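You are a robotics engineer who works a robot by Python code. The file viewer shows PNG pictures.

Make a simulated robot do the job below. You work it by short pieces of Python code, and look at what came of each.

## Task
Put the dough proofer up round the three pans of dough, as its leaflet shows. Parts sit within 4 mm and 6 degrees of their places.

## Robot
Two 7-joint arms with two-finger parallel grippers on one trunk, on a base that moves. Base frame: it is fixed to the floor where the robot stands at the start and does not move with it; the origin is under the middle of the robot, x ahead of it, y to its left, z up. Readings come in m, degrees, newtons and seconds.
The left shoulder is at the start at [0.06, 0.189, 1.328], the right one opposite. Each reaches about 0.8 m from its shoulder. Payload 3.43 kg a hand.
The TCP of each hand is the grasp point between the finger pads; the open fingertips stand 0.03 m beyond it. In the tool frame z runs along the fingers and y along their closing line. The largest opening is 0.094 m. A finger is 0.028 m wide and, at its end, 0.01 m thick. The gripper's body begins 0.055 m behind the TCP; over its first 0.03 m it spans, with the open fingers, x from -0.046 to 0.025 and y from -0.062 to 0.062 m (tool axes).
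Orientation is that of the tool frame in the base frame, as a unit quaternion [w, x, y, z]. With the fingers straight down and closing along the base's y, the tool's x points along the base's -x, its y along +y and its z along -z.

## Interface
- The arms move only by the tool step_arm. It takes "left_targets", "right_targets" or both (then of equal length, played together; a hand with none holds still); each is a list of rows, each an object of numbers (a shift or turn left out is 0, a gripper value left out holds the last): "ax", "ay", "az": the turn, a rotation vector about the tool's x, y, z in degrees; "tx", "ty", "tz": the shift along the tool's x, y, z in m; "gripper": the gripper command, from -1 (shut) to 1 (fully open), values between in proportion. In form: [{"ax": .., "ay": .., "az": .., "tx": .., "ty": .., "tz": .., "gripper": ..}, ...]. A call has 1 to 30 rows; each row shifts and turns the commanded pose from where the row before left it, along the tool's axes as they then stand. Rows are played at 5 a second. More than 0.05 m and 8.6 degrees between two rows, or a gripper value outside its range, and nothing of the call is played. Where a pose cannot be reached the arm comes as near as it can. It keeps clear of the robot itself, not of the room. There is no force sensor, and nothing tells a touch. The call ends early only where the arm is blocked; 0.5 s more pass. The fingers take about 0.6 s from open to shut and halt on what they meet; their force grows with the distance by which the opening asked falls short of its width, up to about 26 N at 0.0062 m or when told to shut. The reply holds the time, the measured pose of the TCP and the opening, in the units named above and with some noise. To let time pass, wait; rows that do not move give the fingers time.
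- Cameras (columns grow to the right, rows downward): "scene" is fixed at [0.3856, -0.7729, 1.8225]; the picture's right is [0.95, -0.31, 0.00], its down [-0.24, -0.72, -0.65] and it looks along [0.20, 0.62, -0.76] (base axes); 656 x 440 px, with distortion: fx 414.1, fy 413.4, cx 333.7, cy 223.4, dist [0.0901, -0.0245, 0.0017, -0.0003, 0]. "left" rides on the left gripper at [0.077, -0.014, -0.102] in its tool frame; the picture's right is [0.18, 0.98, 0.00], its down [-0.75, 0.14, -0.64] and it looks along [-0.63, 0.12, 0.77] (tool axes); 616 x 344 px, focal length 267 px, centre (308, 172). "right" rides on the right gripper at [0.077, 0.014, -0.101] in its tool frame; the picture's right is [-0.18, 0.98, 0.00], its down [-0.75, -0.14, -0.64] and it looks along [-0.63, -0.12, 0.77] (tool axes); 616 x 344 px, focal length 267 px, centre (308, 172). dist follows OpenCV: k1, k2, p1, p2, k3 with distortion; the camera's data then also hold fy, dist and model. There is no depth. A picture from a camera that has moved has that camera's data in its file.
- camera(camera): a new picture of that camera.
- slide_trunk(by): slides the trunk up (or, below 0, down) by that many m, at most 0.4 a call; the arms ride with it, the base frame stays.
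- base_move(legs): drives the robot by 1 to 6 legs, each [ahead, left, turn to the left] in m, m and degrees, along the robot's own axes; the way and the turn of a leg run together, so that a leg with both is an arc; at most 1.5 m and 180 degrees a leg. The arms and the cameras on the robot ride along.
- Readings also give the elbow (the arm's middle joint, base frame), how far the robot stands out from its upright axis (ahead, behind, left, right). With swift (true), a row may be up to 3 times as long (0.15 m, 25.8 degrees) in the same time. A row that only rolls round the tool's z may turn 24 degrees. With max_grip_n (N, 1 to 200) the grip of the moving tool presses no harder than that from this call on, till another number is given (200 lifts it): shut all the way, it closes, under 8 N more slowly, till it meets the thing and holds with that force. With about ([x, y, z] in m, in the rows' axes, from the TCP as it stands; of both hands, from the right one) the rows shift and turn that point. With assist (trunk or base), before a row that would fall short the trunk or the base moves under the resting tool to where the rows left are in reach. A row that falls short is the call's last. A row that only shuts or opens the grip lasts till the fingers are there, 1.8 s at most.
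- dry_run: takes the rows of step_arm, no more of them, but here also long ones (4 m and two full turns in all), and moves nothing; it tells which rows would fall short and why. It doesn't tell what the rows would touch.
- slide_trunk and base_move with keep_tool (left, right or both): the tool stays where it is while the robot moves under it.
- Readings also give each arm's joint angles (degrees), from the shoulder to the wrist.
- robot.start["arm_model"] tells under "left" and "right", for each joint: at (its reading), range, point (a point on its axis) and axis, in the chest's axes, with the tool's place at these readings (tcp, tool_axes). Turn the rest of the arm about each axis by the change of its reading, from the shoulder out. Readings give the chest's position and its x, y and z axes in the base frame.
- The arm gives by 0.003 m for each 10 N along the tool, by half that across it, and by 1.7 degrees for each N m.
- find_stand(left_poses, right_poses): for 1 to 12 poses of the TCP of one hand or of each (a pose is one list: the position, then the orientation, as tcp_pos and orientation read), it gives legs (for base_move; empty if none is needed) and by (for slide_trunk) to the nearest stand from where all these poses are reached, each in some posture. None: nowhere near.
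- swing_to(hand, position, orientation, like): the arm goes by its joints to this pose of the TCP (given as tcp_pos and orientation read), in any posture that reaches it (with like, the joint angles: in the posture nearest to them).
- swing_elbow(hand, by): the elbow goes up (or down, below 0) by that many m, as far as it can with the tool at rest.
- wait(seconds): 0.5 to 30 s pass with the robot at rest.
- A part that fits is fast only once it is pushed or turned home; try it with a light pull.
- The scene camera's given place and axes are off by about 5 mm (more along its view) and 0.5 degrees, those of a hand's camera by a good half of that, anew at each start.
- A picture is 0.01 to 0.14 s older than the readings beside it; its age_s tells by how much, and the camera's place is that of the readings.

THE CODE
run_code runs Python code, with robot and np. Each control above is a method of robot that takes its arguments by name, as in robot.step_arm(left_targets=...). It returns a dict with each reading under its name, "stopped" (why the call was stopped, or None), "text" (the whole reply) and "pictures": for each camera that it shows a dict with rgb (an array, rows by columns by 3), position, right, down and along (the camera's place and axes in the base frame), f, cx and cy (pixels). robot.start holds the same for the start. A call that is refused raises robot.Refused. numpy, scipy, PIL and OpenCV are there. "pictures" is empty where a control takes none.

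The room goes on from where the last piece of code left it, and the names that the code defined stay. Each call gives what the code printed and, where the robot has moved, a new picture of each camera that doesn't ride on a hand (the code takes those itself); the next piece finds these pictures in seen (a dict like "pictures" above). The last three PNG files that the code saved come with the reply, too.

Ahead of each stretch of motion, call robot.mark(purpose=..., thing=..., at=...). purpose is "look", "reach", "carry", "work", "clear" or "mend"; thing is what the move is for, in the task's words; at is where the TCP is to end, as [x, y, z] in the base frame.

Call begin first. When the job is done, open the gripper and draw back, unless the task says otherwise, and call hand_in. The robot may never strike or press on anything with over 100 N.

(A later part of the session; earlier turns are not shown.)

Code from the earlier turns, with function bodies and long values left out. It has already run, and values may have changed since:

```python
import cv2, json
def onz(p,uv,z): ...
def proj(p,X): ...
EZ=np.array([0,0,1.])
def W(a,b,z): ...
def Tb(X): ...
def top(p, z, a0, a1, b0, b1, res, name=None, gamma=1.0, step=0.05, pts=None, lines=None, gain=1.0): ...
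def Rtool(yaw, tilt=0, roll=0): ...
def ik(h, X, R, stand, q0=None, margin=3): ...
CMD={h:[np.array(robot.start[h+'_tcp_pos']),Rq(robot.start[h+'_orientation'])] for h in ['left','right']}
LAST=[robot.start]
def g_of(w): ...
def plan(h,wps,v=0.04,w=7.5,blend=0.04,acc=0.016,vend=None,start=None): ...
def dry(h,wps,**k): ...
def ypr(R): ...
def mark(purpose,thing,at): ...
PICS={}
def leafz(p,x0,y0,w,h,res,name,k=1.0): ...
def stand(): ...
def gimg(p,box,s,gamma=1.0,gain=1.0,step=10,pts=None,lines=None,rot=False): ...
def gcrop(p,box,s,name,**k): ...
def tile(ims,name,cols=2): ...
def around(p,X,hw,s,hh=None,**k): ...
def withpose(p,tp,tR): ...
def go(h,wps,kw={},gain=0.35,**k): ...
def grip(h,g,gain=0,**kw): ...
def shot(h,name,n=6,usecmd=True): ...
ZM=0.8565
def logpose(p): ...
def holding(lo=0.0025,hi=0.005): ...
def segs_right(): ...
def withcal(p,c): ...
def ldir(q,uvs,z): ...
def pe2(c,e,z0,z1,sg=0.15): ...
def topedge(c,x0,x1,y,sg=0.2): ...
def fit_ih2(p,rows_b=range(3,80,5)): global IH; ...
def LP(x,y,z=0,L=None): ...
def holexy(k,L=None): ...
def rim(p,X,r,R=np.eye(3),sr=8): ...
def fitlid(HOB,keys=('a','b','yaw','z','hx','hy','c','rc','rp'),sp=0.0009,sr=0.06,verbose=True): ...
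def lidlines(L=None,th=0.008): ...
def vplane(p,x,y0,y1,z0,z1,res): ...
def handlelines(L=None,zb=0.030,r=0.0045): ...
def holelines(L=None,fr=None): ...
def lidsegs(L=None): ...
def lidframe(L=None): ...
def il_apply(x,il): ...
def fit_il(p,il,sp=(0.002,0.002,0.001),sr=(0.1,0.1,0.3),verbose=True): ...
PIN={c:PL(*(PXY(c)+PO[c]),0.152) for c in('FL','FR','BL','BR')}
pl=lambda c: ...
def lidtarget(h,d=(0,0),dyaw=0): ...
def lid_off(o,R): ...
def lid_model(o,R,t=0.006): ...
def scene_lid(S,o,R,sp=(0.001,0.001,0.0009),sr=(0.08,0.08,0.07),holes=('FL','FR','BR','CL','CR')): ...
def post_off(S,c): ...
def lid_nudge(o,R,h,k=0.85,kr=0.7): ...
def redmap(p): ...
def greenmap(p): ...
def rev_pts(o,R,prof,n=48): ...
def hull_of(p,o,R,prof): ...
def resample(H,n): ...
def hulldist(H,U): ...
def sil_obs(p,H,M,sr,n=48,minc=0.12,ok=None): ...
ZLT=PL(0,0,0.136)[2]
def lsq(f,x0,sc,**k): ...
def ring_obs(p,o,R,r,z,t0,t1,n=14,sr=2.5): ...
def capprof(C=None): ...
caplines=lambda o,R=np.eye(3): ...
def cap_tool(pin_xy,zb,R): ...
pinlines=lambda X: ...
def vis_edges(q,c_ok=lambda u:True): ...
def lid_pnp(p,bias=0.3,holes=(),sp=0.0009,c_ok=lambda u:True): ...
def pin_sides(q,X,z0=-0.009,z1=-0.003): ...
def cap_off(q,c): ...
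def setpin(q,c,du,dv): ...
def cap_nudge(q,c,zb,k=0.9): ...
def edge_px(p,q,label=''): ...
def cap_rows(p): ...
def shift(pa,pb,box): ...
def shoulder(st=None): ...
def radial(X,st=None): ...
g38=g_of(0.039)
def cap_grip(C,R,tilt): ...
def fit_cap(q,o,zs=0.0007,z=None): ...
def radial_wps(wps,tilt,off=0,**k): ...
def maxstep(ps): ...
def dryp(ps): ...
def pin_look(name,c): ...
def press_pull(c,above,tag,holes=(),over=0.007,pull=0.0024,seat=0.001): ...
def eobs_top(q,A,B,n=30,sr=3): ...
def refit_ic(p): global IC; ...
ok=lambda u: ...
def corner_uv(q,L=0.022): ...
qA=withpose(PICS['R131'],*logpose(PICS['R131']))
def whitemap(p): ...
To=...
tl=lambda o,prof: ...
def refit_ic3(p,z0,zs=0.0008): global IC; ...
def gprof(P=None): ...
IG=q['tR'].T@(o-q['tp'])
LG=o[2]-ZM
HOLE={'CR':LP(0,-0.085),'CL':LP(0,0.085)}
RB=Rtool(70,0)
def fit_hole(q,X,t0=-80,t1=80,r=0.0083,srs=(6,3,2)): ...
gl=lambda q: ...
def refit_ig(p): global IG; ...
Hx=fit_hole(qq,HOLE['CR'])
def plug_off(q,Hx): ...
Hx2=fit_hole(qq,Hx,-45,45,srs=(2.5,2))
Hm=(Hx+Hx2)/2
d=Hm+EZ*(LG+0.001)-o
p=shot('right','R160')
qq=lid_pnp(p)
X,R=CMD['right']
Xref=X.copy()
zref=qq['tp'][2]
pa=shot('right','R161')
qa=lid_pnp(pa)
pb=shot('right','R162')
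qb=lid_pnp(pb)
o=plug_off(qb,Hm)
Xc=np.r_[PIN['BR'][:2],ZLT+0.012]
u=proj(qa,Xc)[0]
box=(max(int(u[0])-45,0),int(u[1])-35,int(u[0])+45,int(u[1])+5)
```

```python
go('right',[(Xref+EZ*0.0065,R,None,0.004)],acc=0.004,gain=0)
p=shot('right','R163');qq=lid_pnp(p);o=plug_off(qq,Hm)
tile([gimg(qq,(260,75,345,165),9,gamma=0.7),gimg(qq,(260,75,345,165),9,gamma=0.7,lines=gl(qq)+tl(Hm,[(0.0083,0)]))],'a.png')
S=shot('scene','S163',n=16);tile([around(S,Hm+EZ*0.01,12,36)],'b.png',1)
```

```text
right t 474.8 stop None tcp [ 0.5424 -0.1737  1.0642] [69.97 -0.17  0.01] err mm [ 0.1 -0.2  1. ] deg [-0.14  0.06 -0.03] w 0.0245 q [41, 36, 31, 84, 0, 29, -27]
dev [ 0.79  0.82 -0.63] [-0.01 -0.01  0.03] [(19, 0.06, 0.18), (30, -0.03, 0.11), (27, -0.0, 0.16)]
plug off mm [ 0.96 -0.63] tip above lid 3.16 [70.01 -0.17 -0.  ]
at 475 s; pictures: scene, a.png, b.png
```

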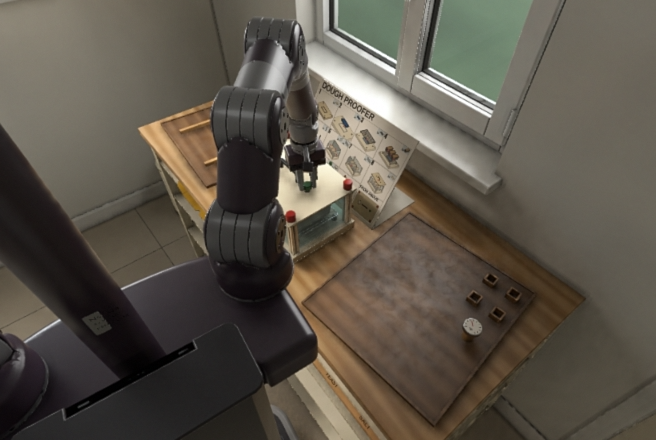

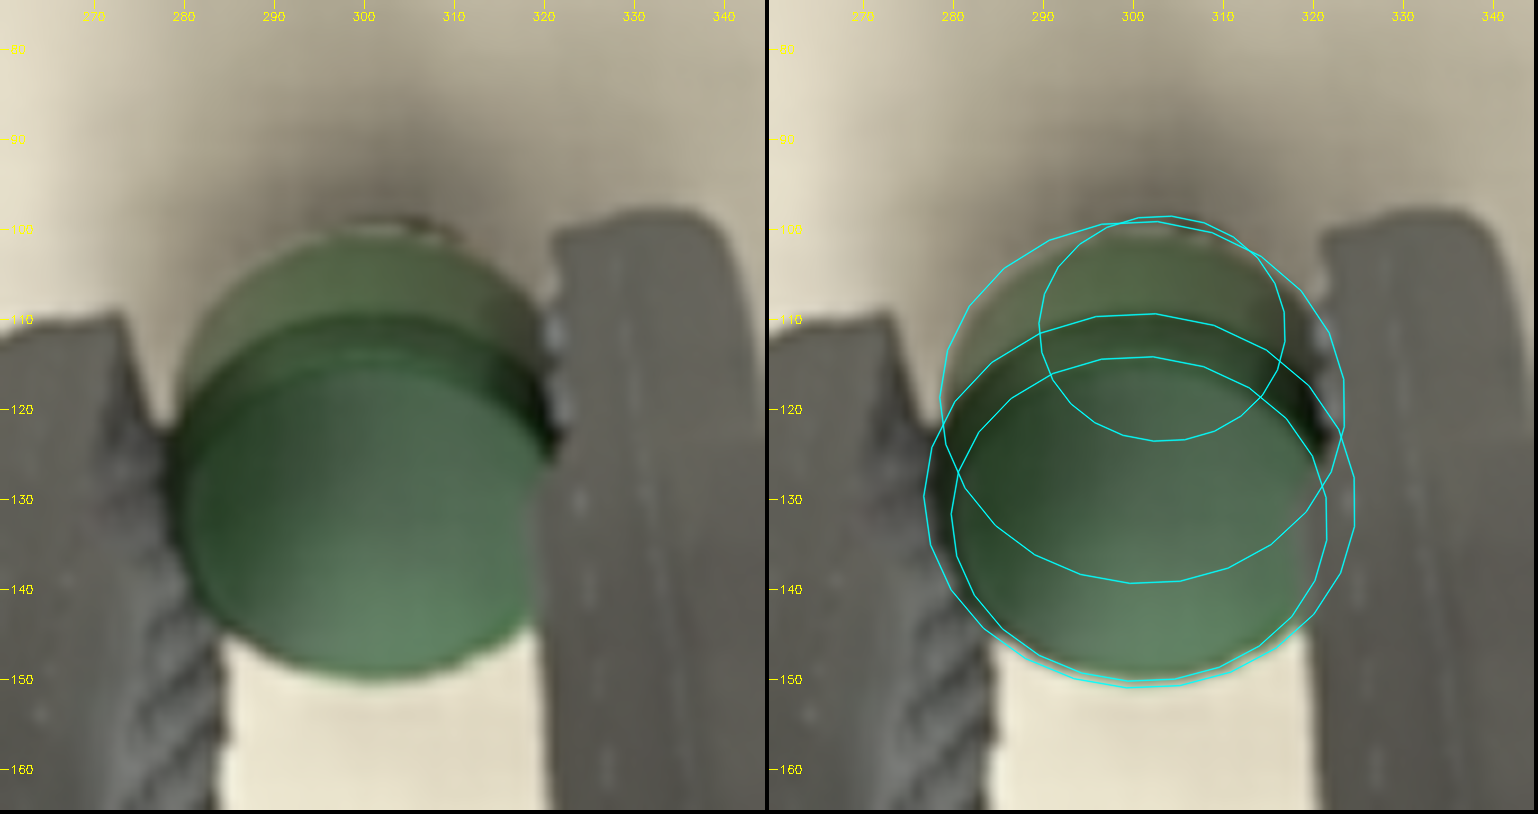

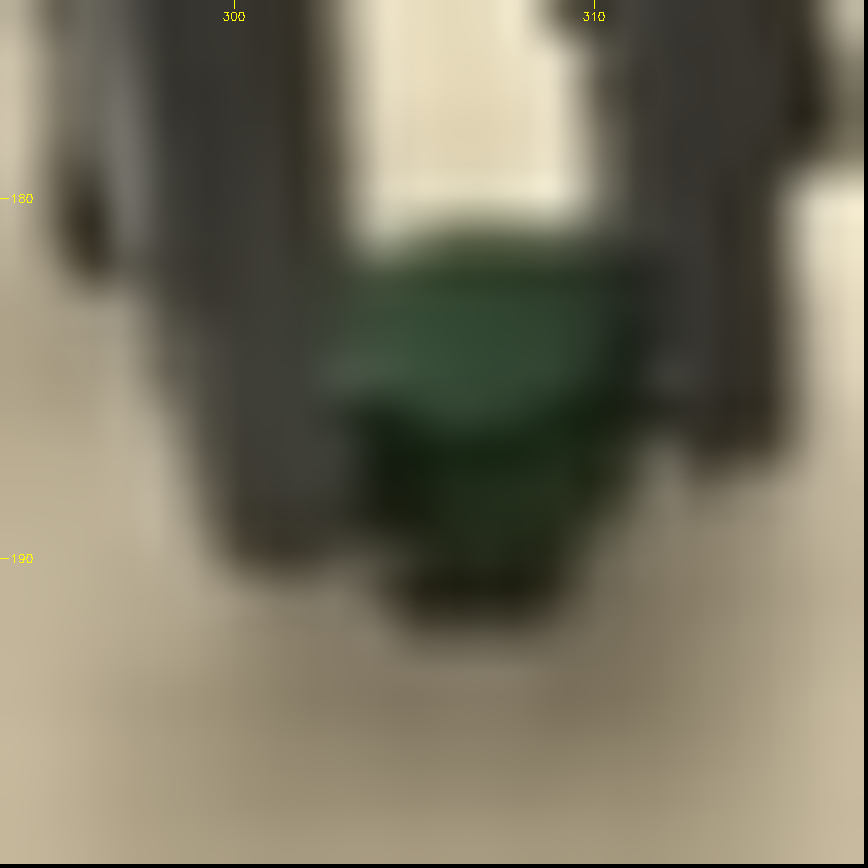

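```python
Xr=Xref+W(-0.0005,0.0004,0)
go('right',[(Xr+EZ*0.004,R,None,0.002),(Xr-EZ*0.0155,R,None,0.003)],acc=0.004,blend=0.0005,gain=0)
pa2=shot('right','R164');qa2=lid_pnp(pa2);o=plug_off(qa2,Hm);print('head top above lid',(o[2]-ZLT)*1000);print('vs first press, cap shift px',shift(pa,pa2,box),'plug in hand',shift(pa,pa2,(285,125,315,156)))
go('right',[(Xr-EZ*0.0032,R,None,0.003)],acc=0.004,gain=0)
pb2=shot('right','R165');print('pull: cap shift px',shift(pa2,pb2,box),'plug in hand',shift(pa2,pb2,(285,125,315,156)))
tile([gimg(pa2,(20,60,400,190),2.4,gamma=0.7),gimg(pb2,(20,60,400,190),2.4,gamma=0.7)],'a.png')
```

```text
right t 476.7 stop None tcp [ 0.5417 -0.1739  1.0524] [69.98  0.18 -0.29] err mm [-0.1 -0.8 11.3] deg [ 0.08 -0.33 -0.02] w 0.0245 q [41, 38, 32, 82, 0, 27, -27]
dev [-0.21  1.24 -1.27] [-0.01  0.   -0.02] [(16, 0.05, 0.08), (19, 0.03, 0.14), (27, 0.01, 0.18)]
plug off mm [-0.54 -0.35] tip above lid -9.26 [69.95  0.17 -0.29]
head top above lid 12.536499465551021
vs first press, cap shift px [-1.94  0.69] plug in hand [0.1  0.04]
right t 478.2 stop None tcp [ 0.5414 -0.1741  1.0541] [70.03 -0.22 -0.05] err mm [-0.4 -1.   0.6] deg [-0.22  0.03  0.03] w 0.0245 q [41, 38, 32, 83, 0, 28, -27]
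pull: cap shift px [ 4.14 -1.41] plug in hand [-0.06  0.04]
at 478 s; pictures: scene, a.png
```

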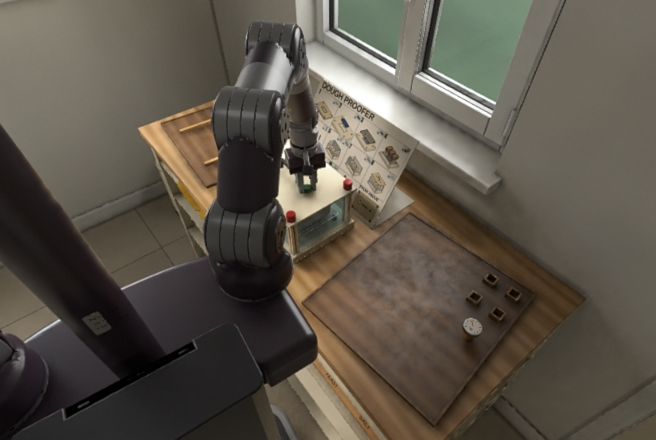

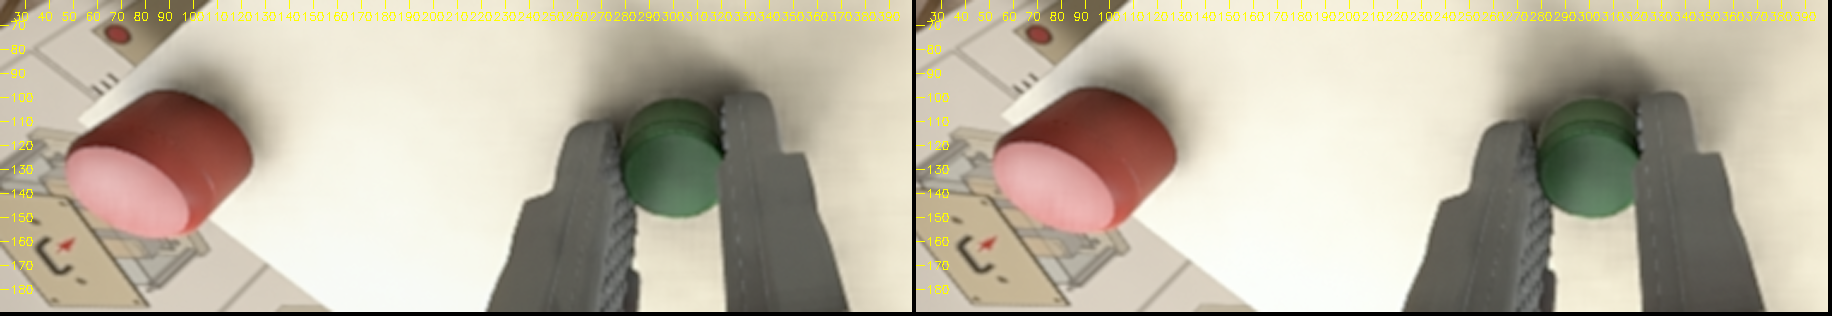

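```python
qb2=lid_pnp(pb2);o=plug_off(qb2,Hm);print('head top above lid',(o[2]-ZLT)*1000)
Xl=W(0.715,0.0,0.90);L=[]
for n,p in PICS.items():
    if p['cam']=='scene' or 'tp' not in p: continue
    d=Xl-p['position'];u=proj(p,Xl)[0]
    if d@p['along']>0.02 and 30<u[0]<586 and 20<u[1]<200: L.append((round(float(np.linalg.norm(d)),2),n))
print(sorted(L)[:24])
ims=[]
for n in [x[1] for x in sorted(L)[:24:2]][:12]:
    im=np.ascontiguousarray(leafz(PICS[n],0.0,0.19,0.23,0.12,0.00037,'t.png',k=0.8).astype(np.uint8));cv2.putText(im,n,(5,20),0,0.6,(255,0,0),2);ims.append(im)
tile(ims,'a.png',3)
```

```text
dev [ 0.86  1.5  -0.64] [-0.01 -0.01 -0.01] [(17, 0.02, 0.07), (21, 0.03, 0.14), (27, 0.01, 0.17)]
plug off mm [ 0.06 -0.4 ] tip above lid -6.98 [70.02 -0.23 -0.06]
head top above lid 14.822533774872415
[(0.28, 'R112'), (0.28, 'R113'), (0.28, 'R64'), (0.29, 'R137'), (0.29, 'R138'), (0.29, 'R139'), (0.29, 'R63'), (0.3, 'R136'), (0.3, 'R61'), (0.3, 'R62'), (0.31, 'R135'), (0.32, 'R74'), (0.33, 'R134'), (0.34, 'R65'), (0.34, 'R73'), (0.35, 'R52'), (0.36, 'R129'), (0.36, 'R50'), (0.36, 'R51'), (0.37, 'R128'), (0.37, 'R49'), (0.38, 'R126'), (0.38, 'R127'), (0.39, 'R121')]
at 478 s; pictures: t.png, a.png
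```

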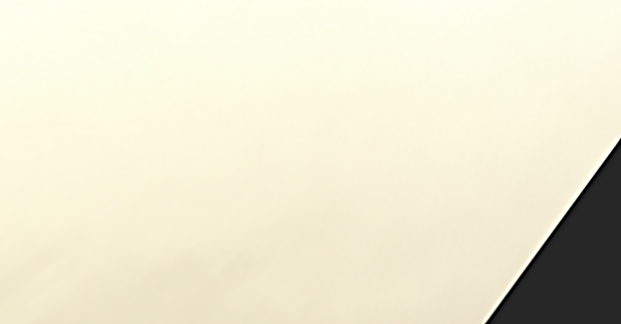

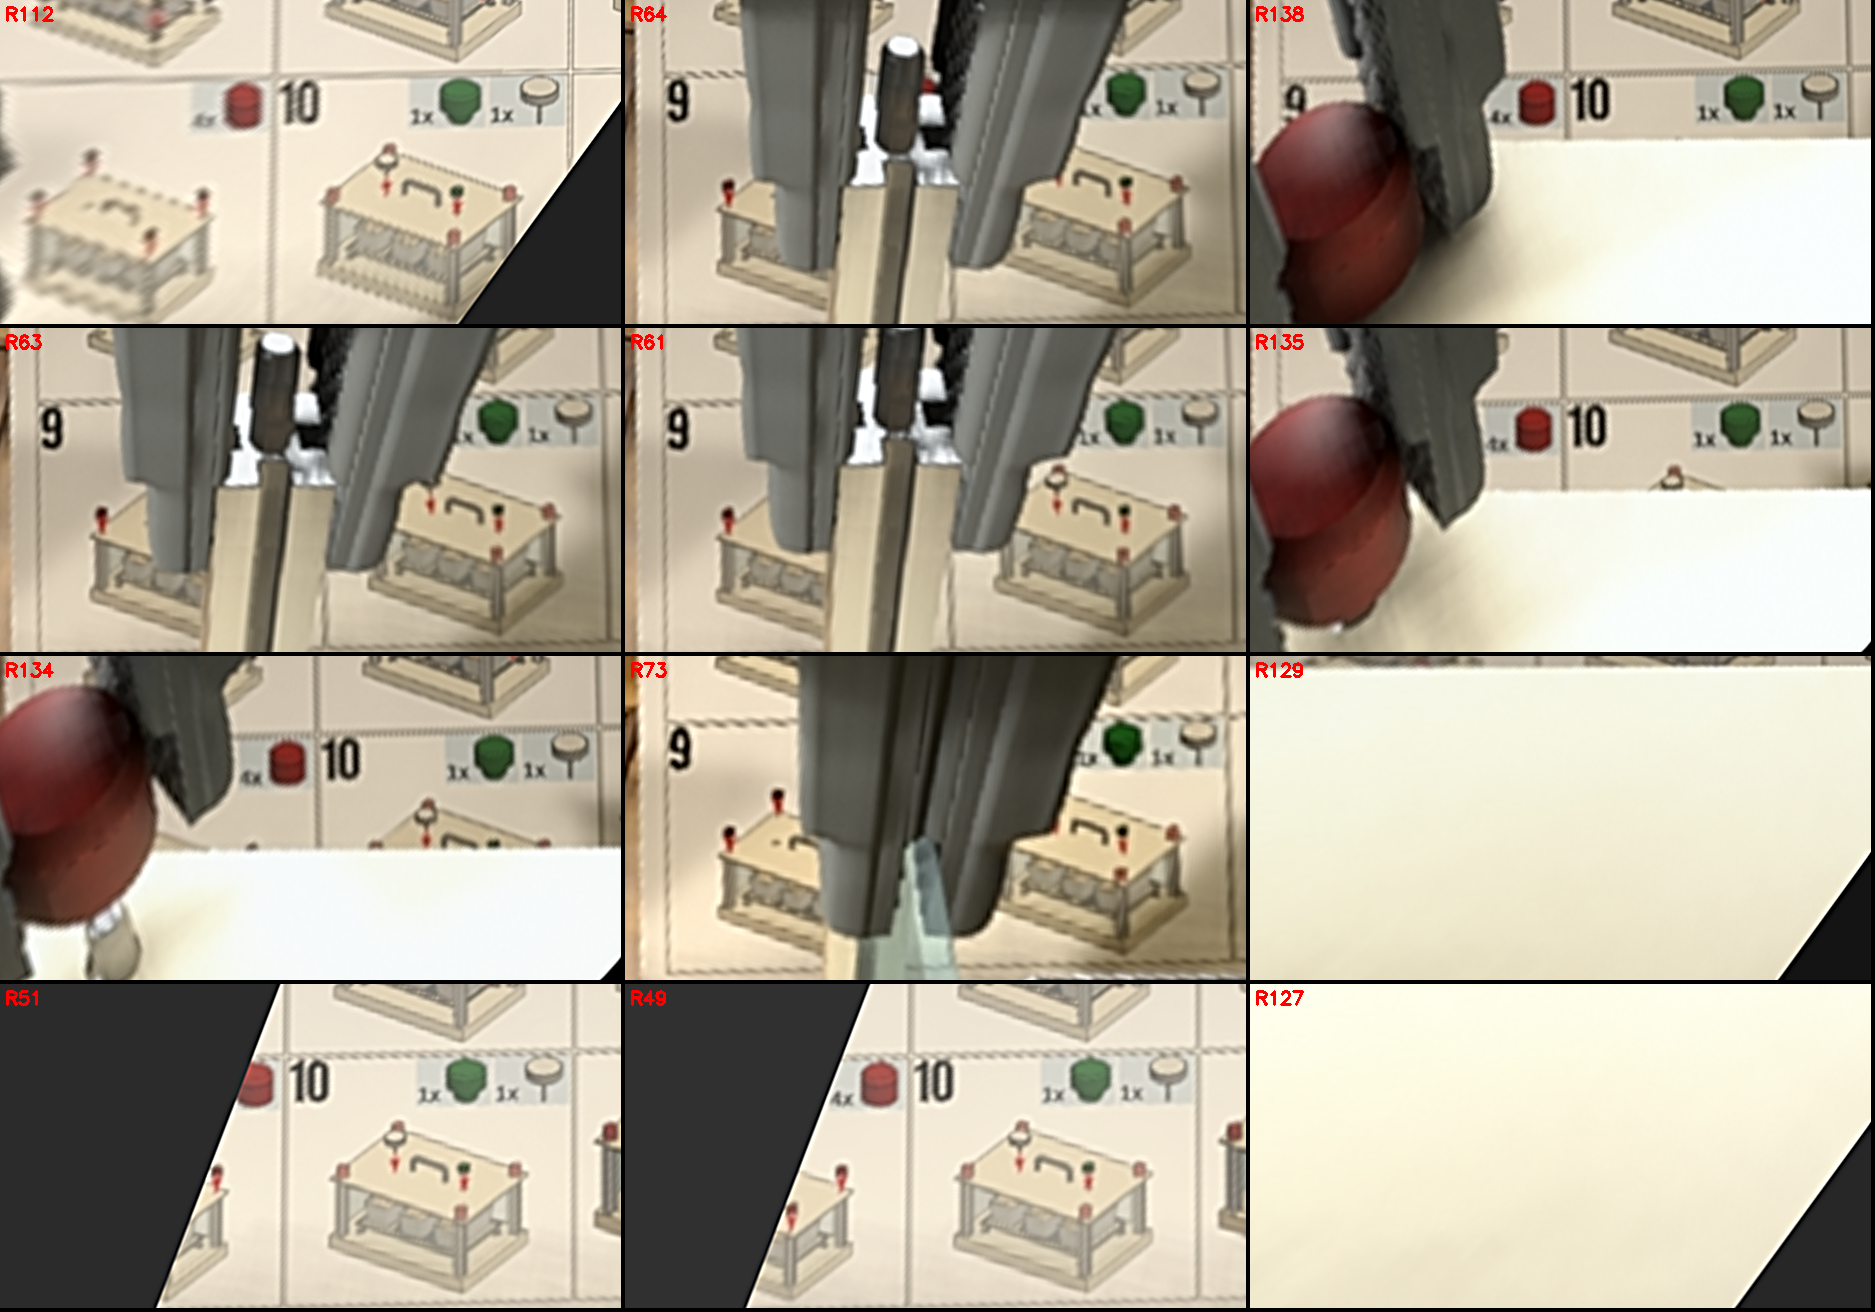

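```python
go('right',[(Xr-EZ*0.0065,R,None,0.003)],acc=0.004,gain=0)
p=shot('right','R166');qq=lid_pnp(p);o=plug_off(qq,Hm);print('head top above lid',(o[2]-ZLT)*1000)
q152=withpose(PICS['R152'],*logpose(PICS['R152']))
tile([top(q152,To[2],0.61,0.67,-0.728,-0.668,0.0001,gamma=0.7,step=0.01),top(qA,To[2],0.61,0.67,-0.728,-0.668,0.0001,gamma=0.7,step=0.01)],'a.png')
g=[onz(q152,np.array(u),To[2]) for u in[(230,63.5),(227.3,114.5),(251,114),(169.5,31),(254,6)]];d=[Tb(x-g[0]) for x in g[1:]];print(Tb(g[0]),[round(float(np.degrees(np.arctan2(x[1],x[0]))),1) for x in d])
```

```text
right t 478.9 stop None tcp [ 0.542  -0.174   1.0517] [69.97 -0.1  -0.15] err mm [ 0.2 -0.8  1.5] deg [-0.14 -0.11 -0.03] w 0.0245 q [41, 38, 32, 83, 0, 27, -27]
dev [-0.26  1.37 -0.47] [-0.    0.   -0.01] [(16, 0.02, 0.08), (17, 0.01, 0.13), (27, 0.02, 0.18)]
plug off mm [-0.38 -0.33] tip above lid -9.19 [69.96 -0.1  -0.15]
head top above lid 12.608198207817
[ 0.6394 -0.6977  0.9126] [-20.6, 6.5, -127.3, 141.3]
at 479 s; pictures: scene, a.png
```

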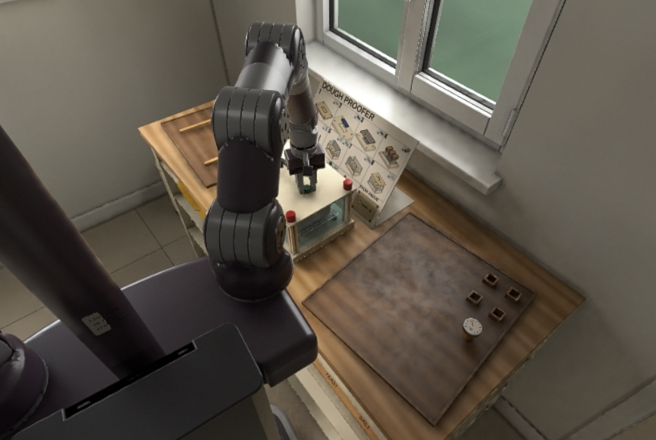

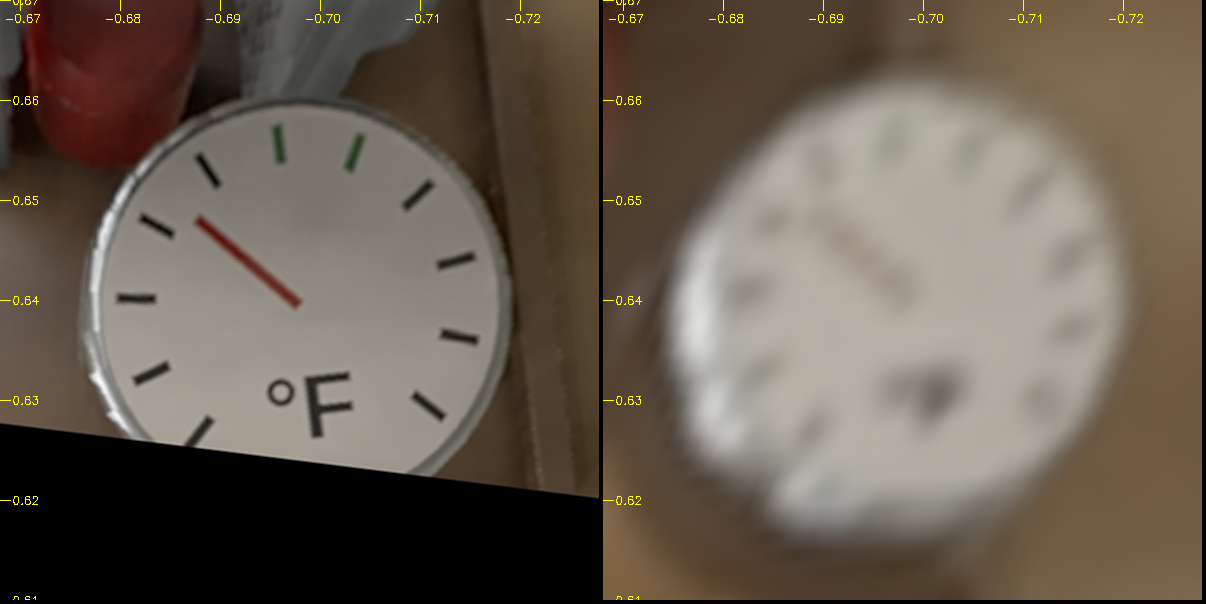

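```python
X,R=CMD['right'];To=W(0.6392,-0.6977,0.9126)
yP=radial(HOLE['CL']);RT=Rtool(yP+6.7,10);XT=To-EZ*0.0078-RT[:,2]*0.030;print(yP,Tb(XT))
V=W(0.575,-0.36,1.085)
wps=[(np.r_[X[:2],1.082],R,None,0.02),(V,Rtool(67,4),g_of(0.058),0.04),(XT+EZ*0.045,RT,None,0.04),(XT,RT,None,0.012)]
bl=[0.012,0.05,0.02];dry('right',wps,blend=bl)
st=tuple(stand())+(LAST[0]['chest position'][2],);q0=LAST[0]['right_joint angles']
for P_,R_,g in plan('right',wps,blend=bl)[::2]: q0=ik('right',P_,R_,st,q0)[0];print(Tb(P_).round(3),q0)
print(ik('right',HOLE['CL']+EZ*0.11-RT[:,2]*0.02,Rtool(yP,10),st))
```

```text
56.64566205816127 [ 0.6369 -0.7024  0.9343]
21 rows; every row is in reach
[ 0.542 -0.173  1.061] [ 41.  37.  32.  83.  -0.  28. -26.]
[ 0.547 -0.202  1.082] [ 44.  31.  33.  88.   1.  28. -30.]
[ 0.56  -0.278  1.084] [ 55.  25.  37.  95.   4.  21. -43.]
[ 0.574 -0.354  1.082] [ 68.  21.  41.  98.   9.  18. -60.]
[ 0.587 -0.428  1.064] [ 82.  22.  45.  94.  16.  17. -79.]
[ 0.6   -0.501  1.042] [ 94.  26.  47.  87.  19.  19. -94.]
[ 0.614 -0.574  1.019] [ 105.   34.   46.   78.   20.   23. -104.]
[ 0.627 -0.646  0.997] [ 114.   46.   40.   66.   18.   29. -110.]
[ 0.636 -0.697  0.977] [ 120.   56.   34.   57.   17.   35. -113.]
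[ 0.637 -0.702  0.954] [ 120.   61.   33.   54.   17.   35. -114.]
[ 0.637 -0.702  0.934] [ 120.   65.   32.   51.   17.   35. -114.]
(array([28., 51.,  6., 73.,  0., 41., -0.]), 0.0)
at 479 s; pictures: scene
```

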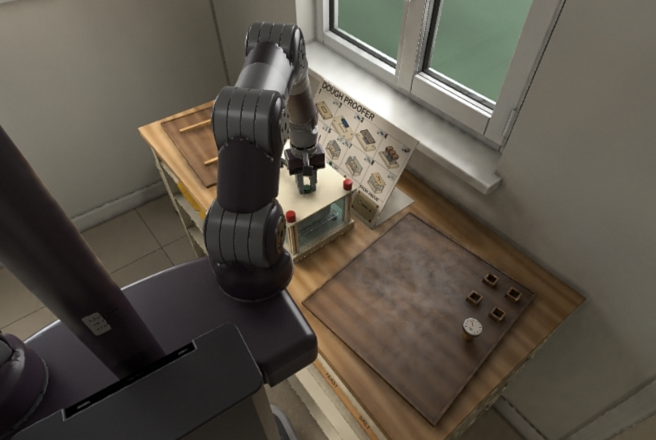

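```python
mark('clear','green plug',wps[0][0]);grip('right',g38)
mark('reach','thermometer',XT)
go('right',wps,blend=bl)
p=shot('right','R167');q=withpose(p,*logpose(p))
DP=dict(r=0.022,t=0.012,rf=0.0203)
dprof=lambda P=None:[((P or DP)['r'],-(P or DP)['t']),((P or DP)['r'],-0.001),((P or DP)['rf'],0)]
tile([gimg(q,(225,55,380,190),6,gamma=0.7),gimg(q,(225,55,380,190),6,gamma=0.7,lines=tl(To,dprof()+[(0.0135,ZM-To[2])]))],'a.png')
```

```text
right t 479.5 stop None tcp [ 0.5417 -0.1742  1.0511] [69.99 -0.12 -0.1 ] err mm [-0.1 -1.1  0.9] deg [-0.14 -0.05 -0.01] w 0.0395 q [41, 39, 30, 84, 0, 27, -27]
right t 484.7 stop None tcp [ 0.6364 -0.7041  0.9333] [63.38  9.87  0.12] err mm [-0.5 -1.7 -1. ] deg [-0.06  0.16  0.05] w 0.0574 q [120, 67, 29, 53, 17, 34, -114]
at 485 s; pictures: scene, a.png
```

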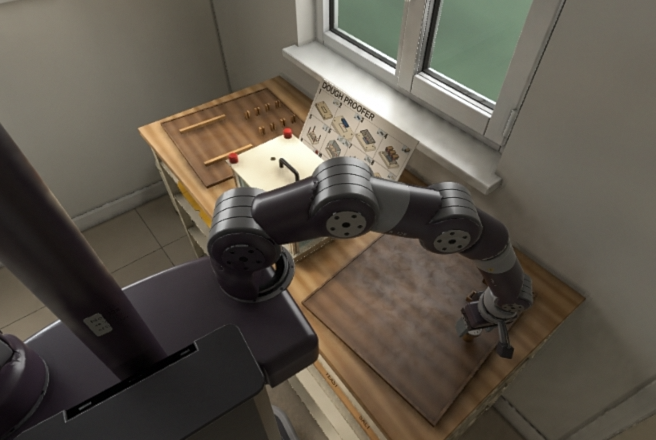

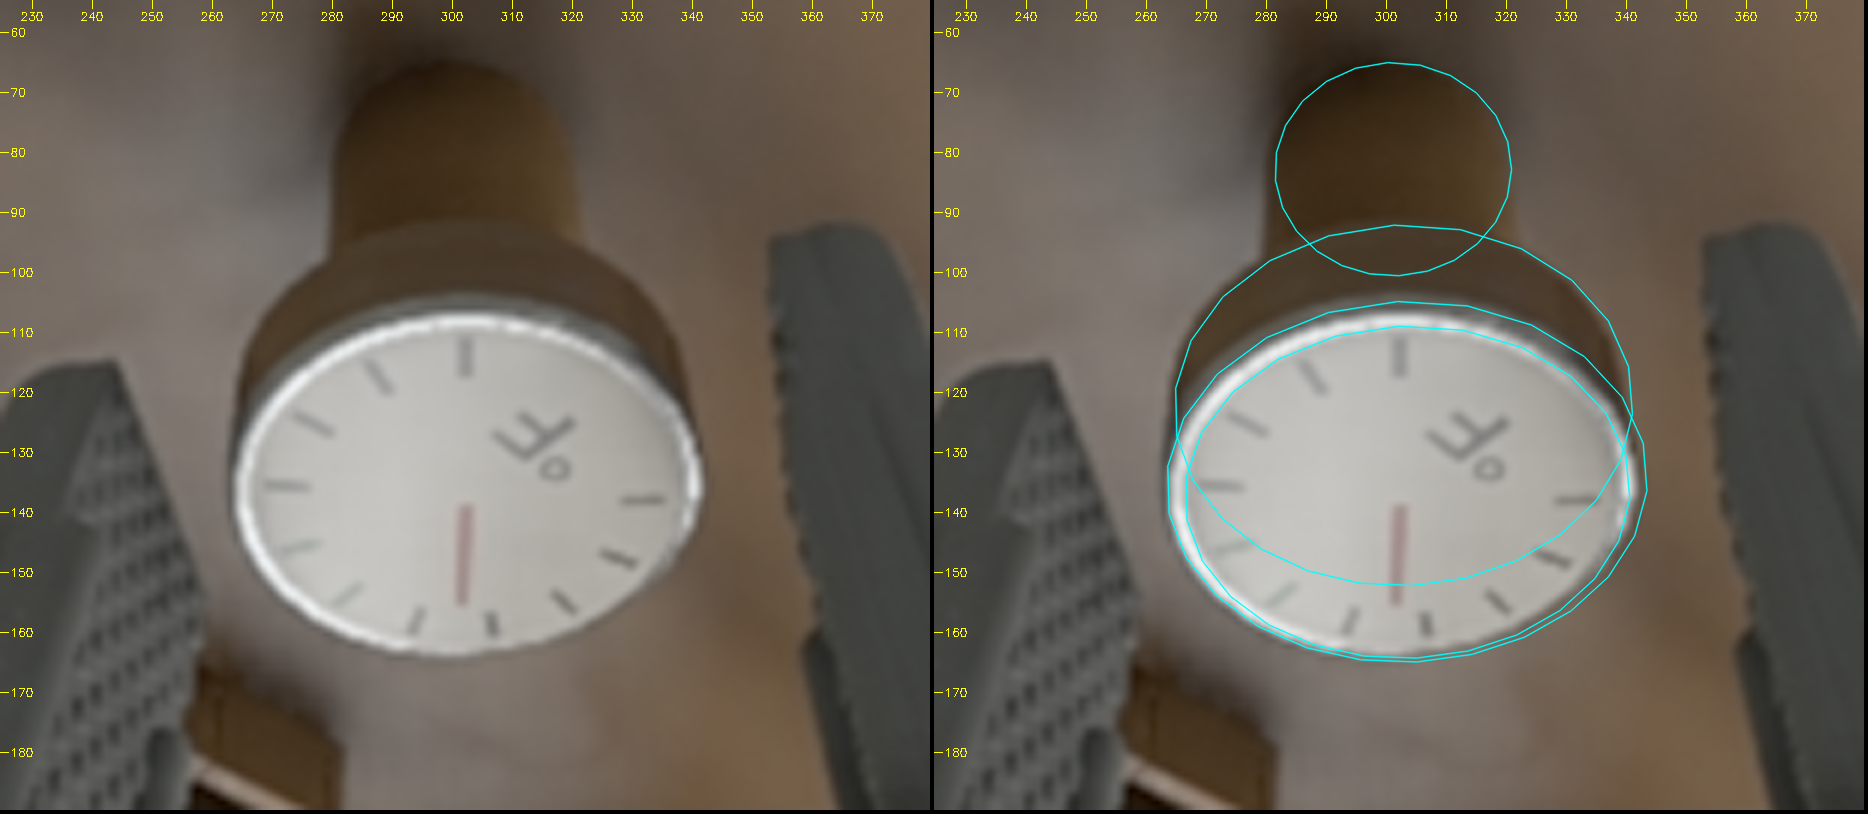

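```python
o=onz(q,np.array([302.2,138.6]),To[2]);print(Tb(o));IT_=q['tR'].T@(o-q['tp']);print(IT_*1000);IT_[1]=0
grip('right',-1);holding(0.040,0.047)
RB=Rtool(yP,ypr(CMD['right'][1])[1])
mark('carry','thermometer',HOLE['CL']+EZ*0.012-RB@IT_)
X,R=CMD['right'];go('right',[(X+EZ*0.06,R,None,0.012)],acc=0.005,gain=0);holding(0.040,0.047)
p=shot('right','R168');q=withpose(p,*logpose(p));o=q['tp']+q['tR']@IT_
tile([gimg(q,(245,20,360,175),6,gamma=0.6),gimg(q,(245,20,360,175),6,gamma=0.6,lines=tl(o,dprof()+[(0.0025,-0.05),(0.0075,-0.02)]))],'a.png')
S=shot('scene','S168',n=16);tile([around(S,o-EZ*0.03,30,14,gamma=0.6)],'b.png',1)
```

```text
[ 0.6394 -0.6987  0.9126]
[-2.5589 -0.3108 21.4815]
right t 485.7 stop None tcp [ 0.6363 -0.7039  0.9348] [63.35 10.1  -0.31] err mm [-0.2 -0.3  1.2] deg [-0.05 -0.32 -0.04] w 0.042 q [120, 66, 29, 54, 18, 34, -115]
right t 487.6 stop None tcp [ 0.6353 -0.7048  0.9945] [63.37 10.2  -0.19] err mm [-1.2 -1.2  0.9] deg [ 0.1  -0.26 -0.01] w 0.042 q [120, 55, 30, 61, 17, 36, -114]
at 488 s; pictures: scene, a.png, b.png
```

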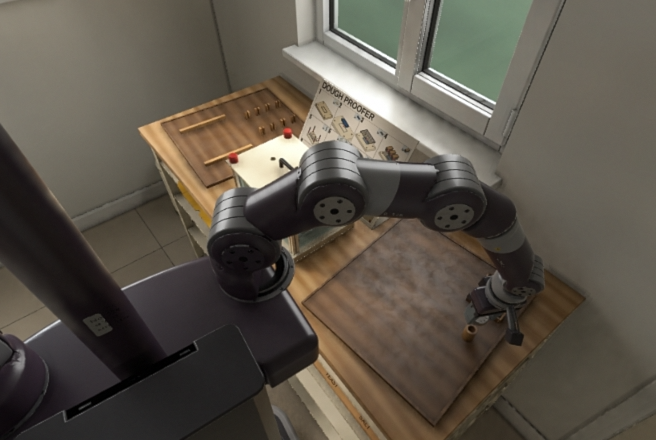

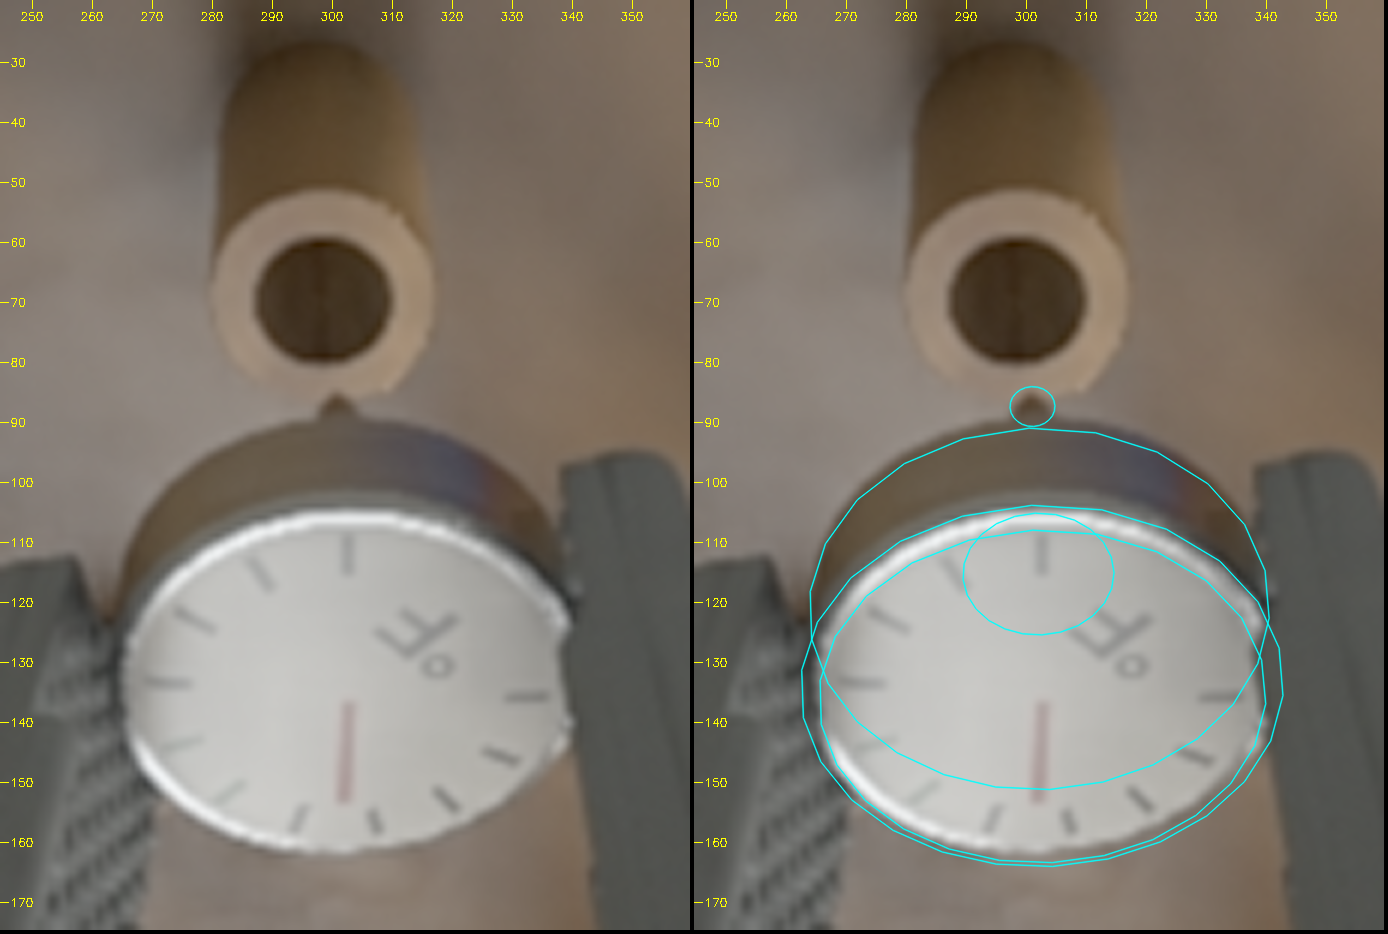

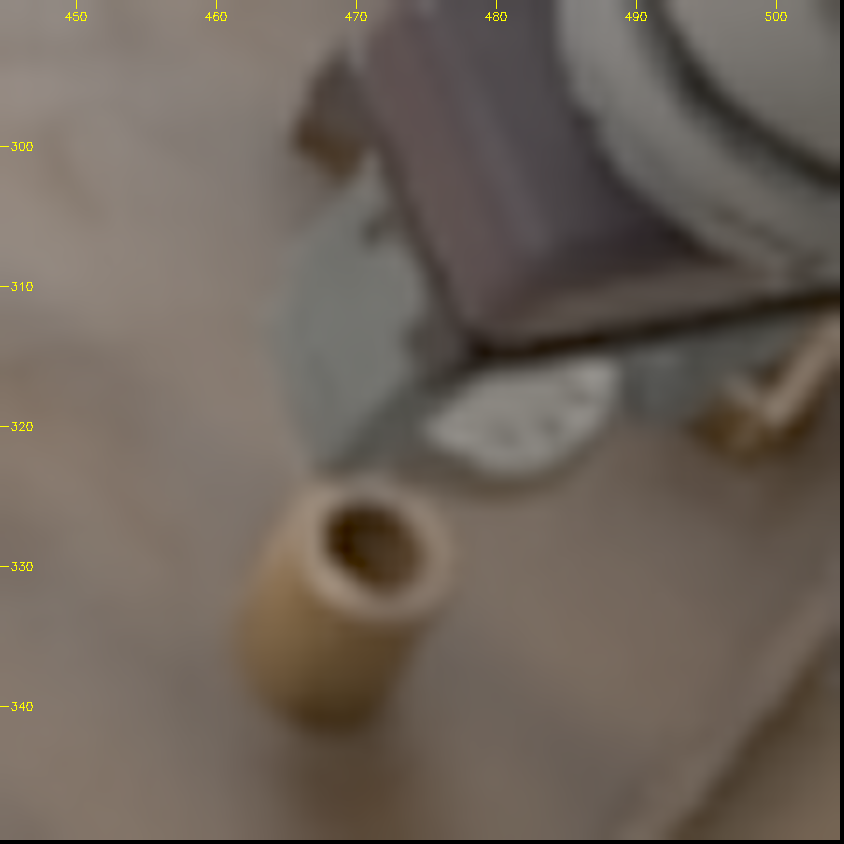

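```python
o=onz(q,np.array([302.6,136.4]),o[2]-0.0014);IT_=q['tR'].T@(o-q['tp']);print(IT_*1000,'tip px',proj(q,o-EZ*0.052))
UPT=q['tR'].T@EZ
X,R=CMD['right'];XH=HOLE['CL']+EZ*(0.052+0.012)-RB@IT_;print(Tb(XH))
V1=W(0.60,-0.36,1.128);V2=W(0.585,-0.06,1.122)
wps=[(X+EZ*0.02,R,None,0.025),(V1,Rtool(60,10),None,0.035),(V2,RB,None,0.035),(XH,RB,None,0.015)]
bl=[0.01,0.06,0.02];dry('right',wps,blend=bl,acc=0.008);print([(Tb(P_+R_@IT_)-[0,0,0.052]).round(3).tolist() for P_,R_,g in plan('right',wps,blend=bl,acc=0.008)])
```

```text
[-2.0372  0.0085 22.8101] tip px [[300.7341  84.1142]]
[ 0.5377 -0.0088  1.1045]
28 rows; every row is in reach
[[0.639, -0.698, 0.926], [0.639, -0.694, 0.94], [0.637, -0.674, 0.948], [0.634, -0.646, 0.957], [0.63, -0.614, 0.968], [0.627, -0.581, 0.978], [0.623, -0.549, 0.989], [0.62, -0.517, 1.0], [0.617, -0.484, 1.011], [0.613, -0.452, 1.021], [0.61, -0.42, 1.032], [0.607, -0.387, 1.042], [0.604, -0.354, 1.049], [0.601, -0.32, 1.052], [0.6, -0.286, 1.053], [0.598, -0.252, 1.052], [0.596, -0.217, 1.051], [0.595, -0.183, 1.05], [0.593, -0.149, 1.05], [0.591, -0.115, 1.049], [0.59, -0.085, 1.048], [0.588, -0.063, 1.048], [0.582, -0.049, 1.045], [0.573, -0.038, 1.042], [0.563, -0.028, 1.039], [0.553, -0.017, 1.035], [0.545, -0.008, 1.032], [0.541, -0.004, 1.03]]
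at 488 s; pictures: scene
```

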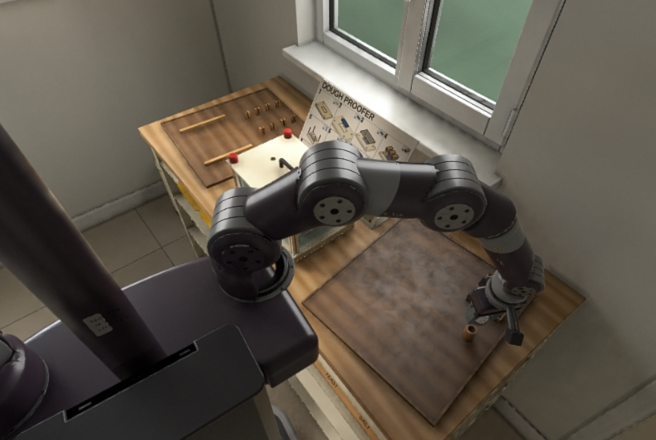

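```python
go('right',wps,blend=bl,acc=0.008);holding(0.040,0.047)
p=shot('right','R169');qq=lid_pnp(p,c_ok=lambda u:not(255<u[0]<345 and u[1]>80));Hx=fit_hole(qq,HOLE['CL'],-75,75)
def th_off(q,Hx): o=q['tp']+q['tR']@IT_;up=q['tR']@UPT;c=o-up*0.02;print('collar off mm',(Tb(c-Hx)[:2]*1000).round(2),'dial bottom above lid',round((o[2]-0.012-ZLT)*1000,2),'lean',np.degrees(Tb(up)[:2]).round(2));return c
c=th_off(qq,Hx)
dl=lambda q:tl(q['tp']+q['tR']@IT_,dprof()+[(0.001,-0.052),(0.0005,0)])
tile([gimg(qq,(245,45,360,175),7,gamma=0.8),gimg(qq,(245,45,360,175),7,gamma=0.8,lines=dl(qq)+tl(Hx,[(0.0083,0)]))],'a.png');gcrop(qq,(0,0,616,260),3,'b.png',lines=lidlines(th=0.006)[:1])
```

```text
right t 493.7 stop None tcp [ 0.538  -0.0076  1.105 ] [56.87  9.93 -0.03] err mm [0.3 1.2 0.5] deg [-0.08  0.01  0.22] w 0.042 q [28, 50, 17, 66, 0, 37, -1]
dev [-0.18  0.61  0.34] [-0.01  0.01  0.  ] [(30, 0.04, 0.11), (20, -0.01, 0.07)]
hole [ 0.5408 -0.0044  1.0184] 20 0.19 [0.07 0.06]
collar off mm [0.18 2.26] dial bottom above lid 52.85 lean [0.28 0.15]
at 494 s; pictures: scene, a.png, b.png
```

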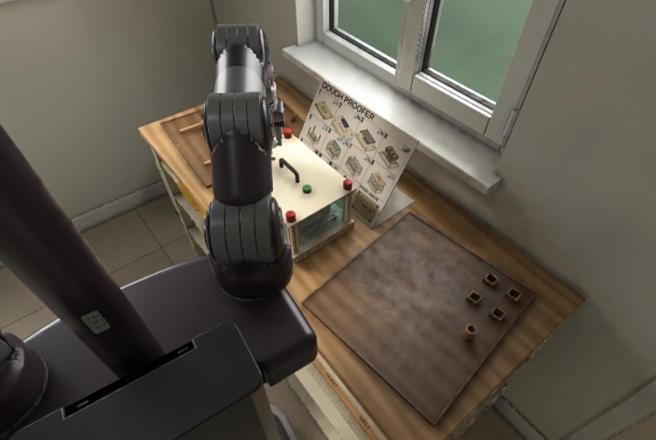

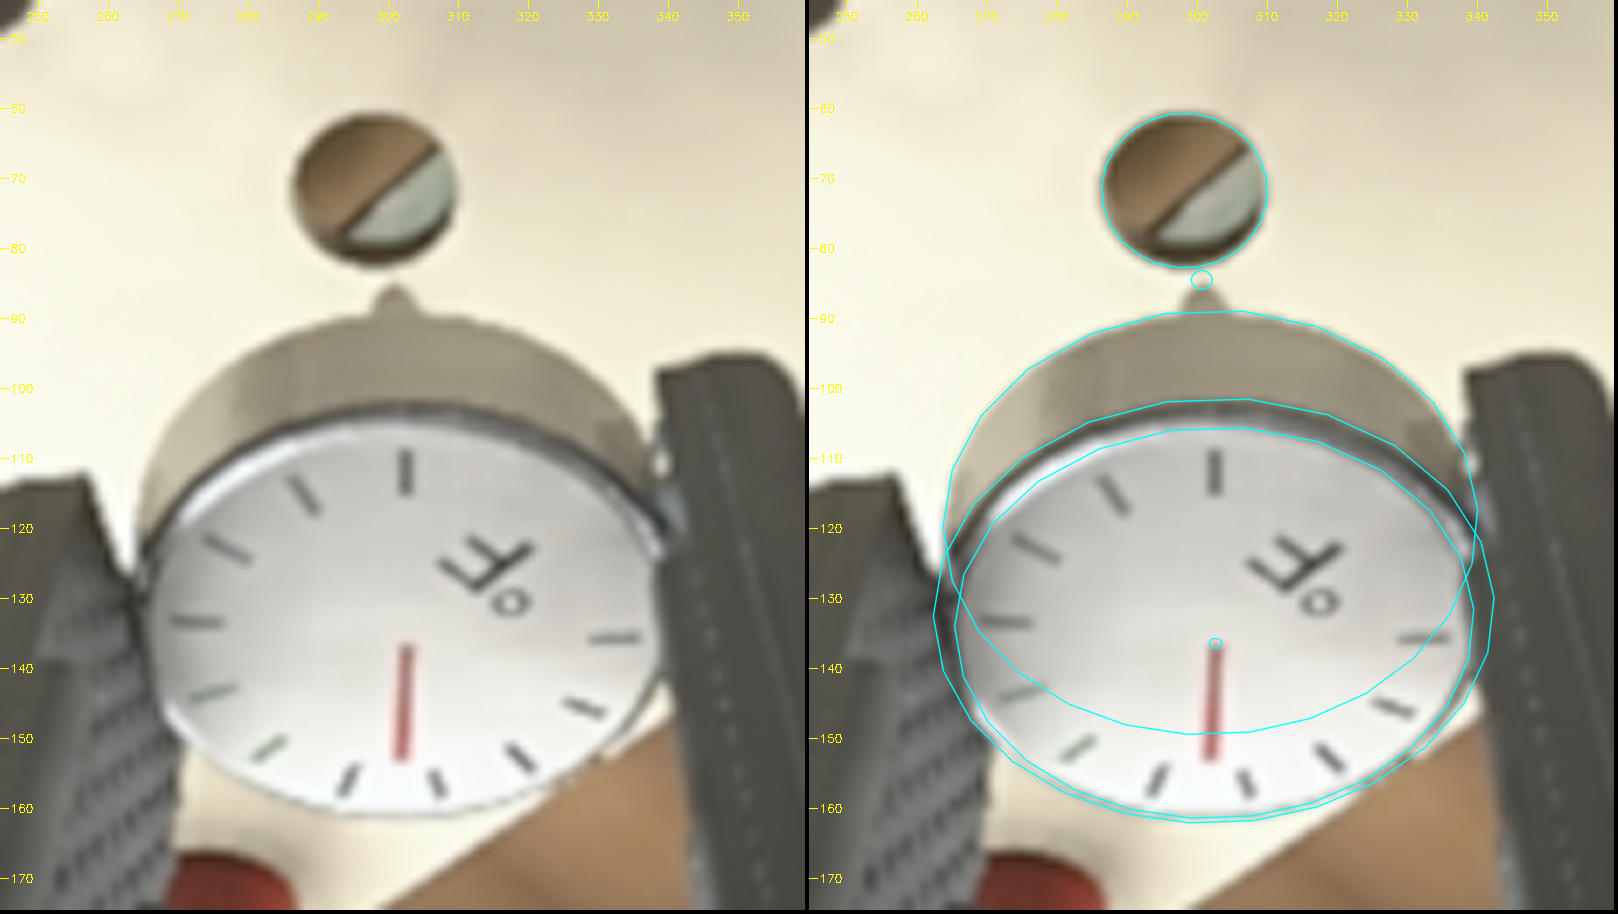

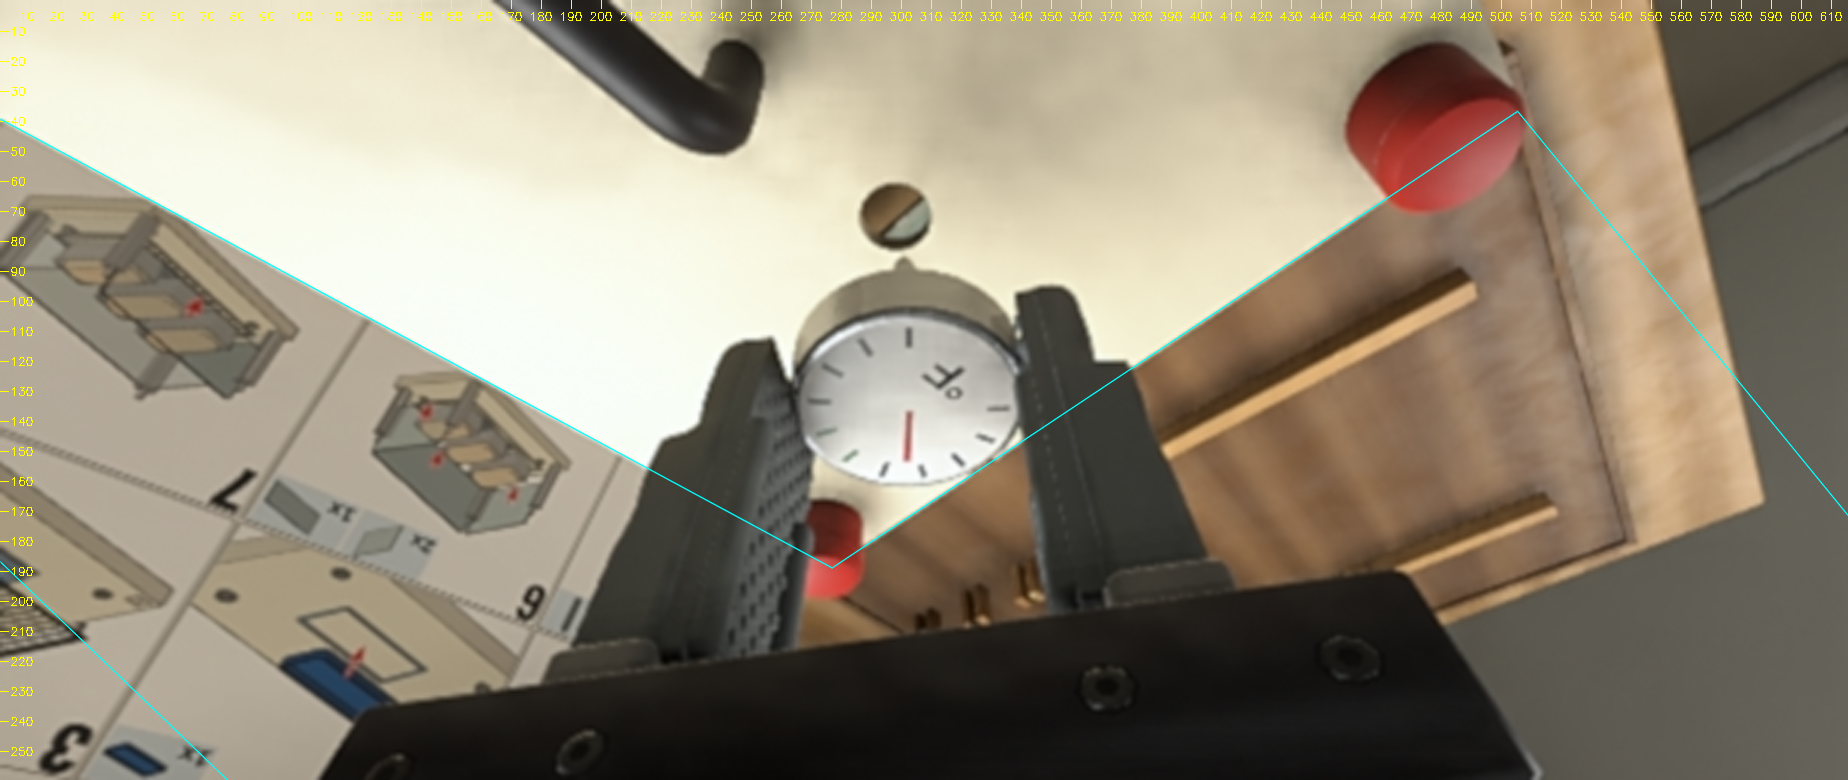

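```python
d=Hx+EZ*(0.014-0.008)-c;d[:2]*=0.65
X,R=CMD['right'];go('right',[(X+np.r_[d[:2],-0.010],R,None,0.005),(X+d,R,None,0.008)],acc=0.004,blend=0.003,gain=0)
p=shot('right','R170');qq=lid_pnp(p);c=th_off(qq,Hx)
tile([gimg(qq,(245,70,360,175),7,gamma=0.8,lines=dl(qq)+tl(Hx,[(0.0083,0)]))],'a.png',1);gcrop(qq,(0,0,616,260),3,'b.png',lines=lidlines(th=0.006)[:1]+caplines(np.r_[PIN['FL'][:2],ZLT]))
```

```text
right t 496.3 stop None tcp [ 0.5377 -0.0112  1.0678] [56.43  9.8  -0.13] err mm [-0.2 -1.8  1.8] deg [-0.24 -0.   -0.24] w 0.042 q [28, 54, 18, 64, 0, 33, 0]
dev [-0.58  1.91 -0.63] [ 0.01  0.02 -0.06] [(28, 0.1, 0.1), (9, 0.08, 0.25), (21, -0.09, 0.06)]
collar off mm [-0.54 -0.2 ] dial bottom above lid 14.69 lean [0.29 0.3 ]
at 496 s; pictures: scene, a.png, b.png
```

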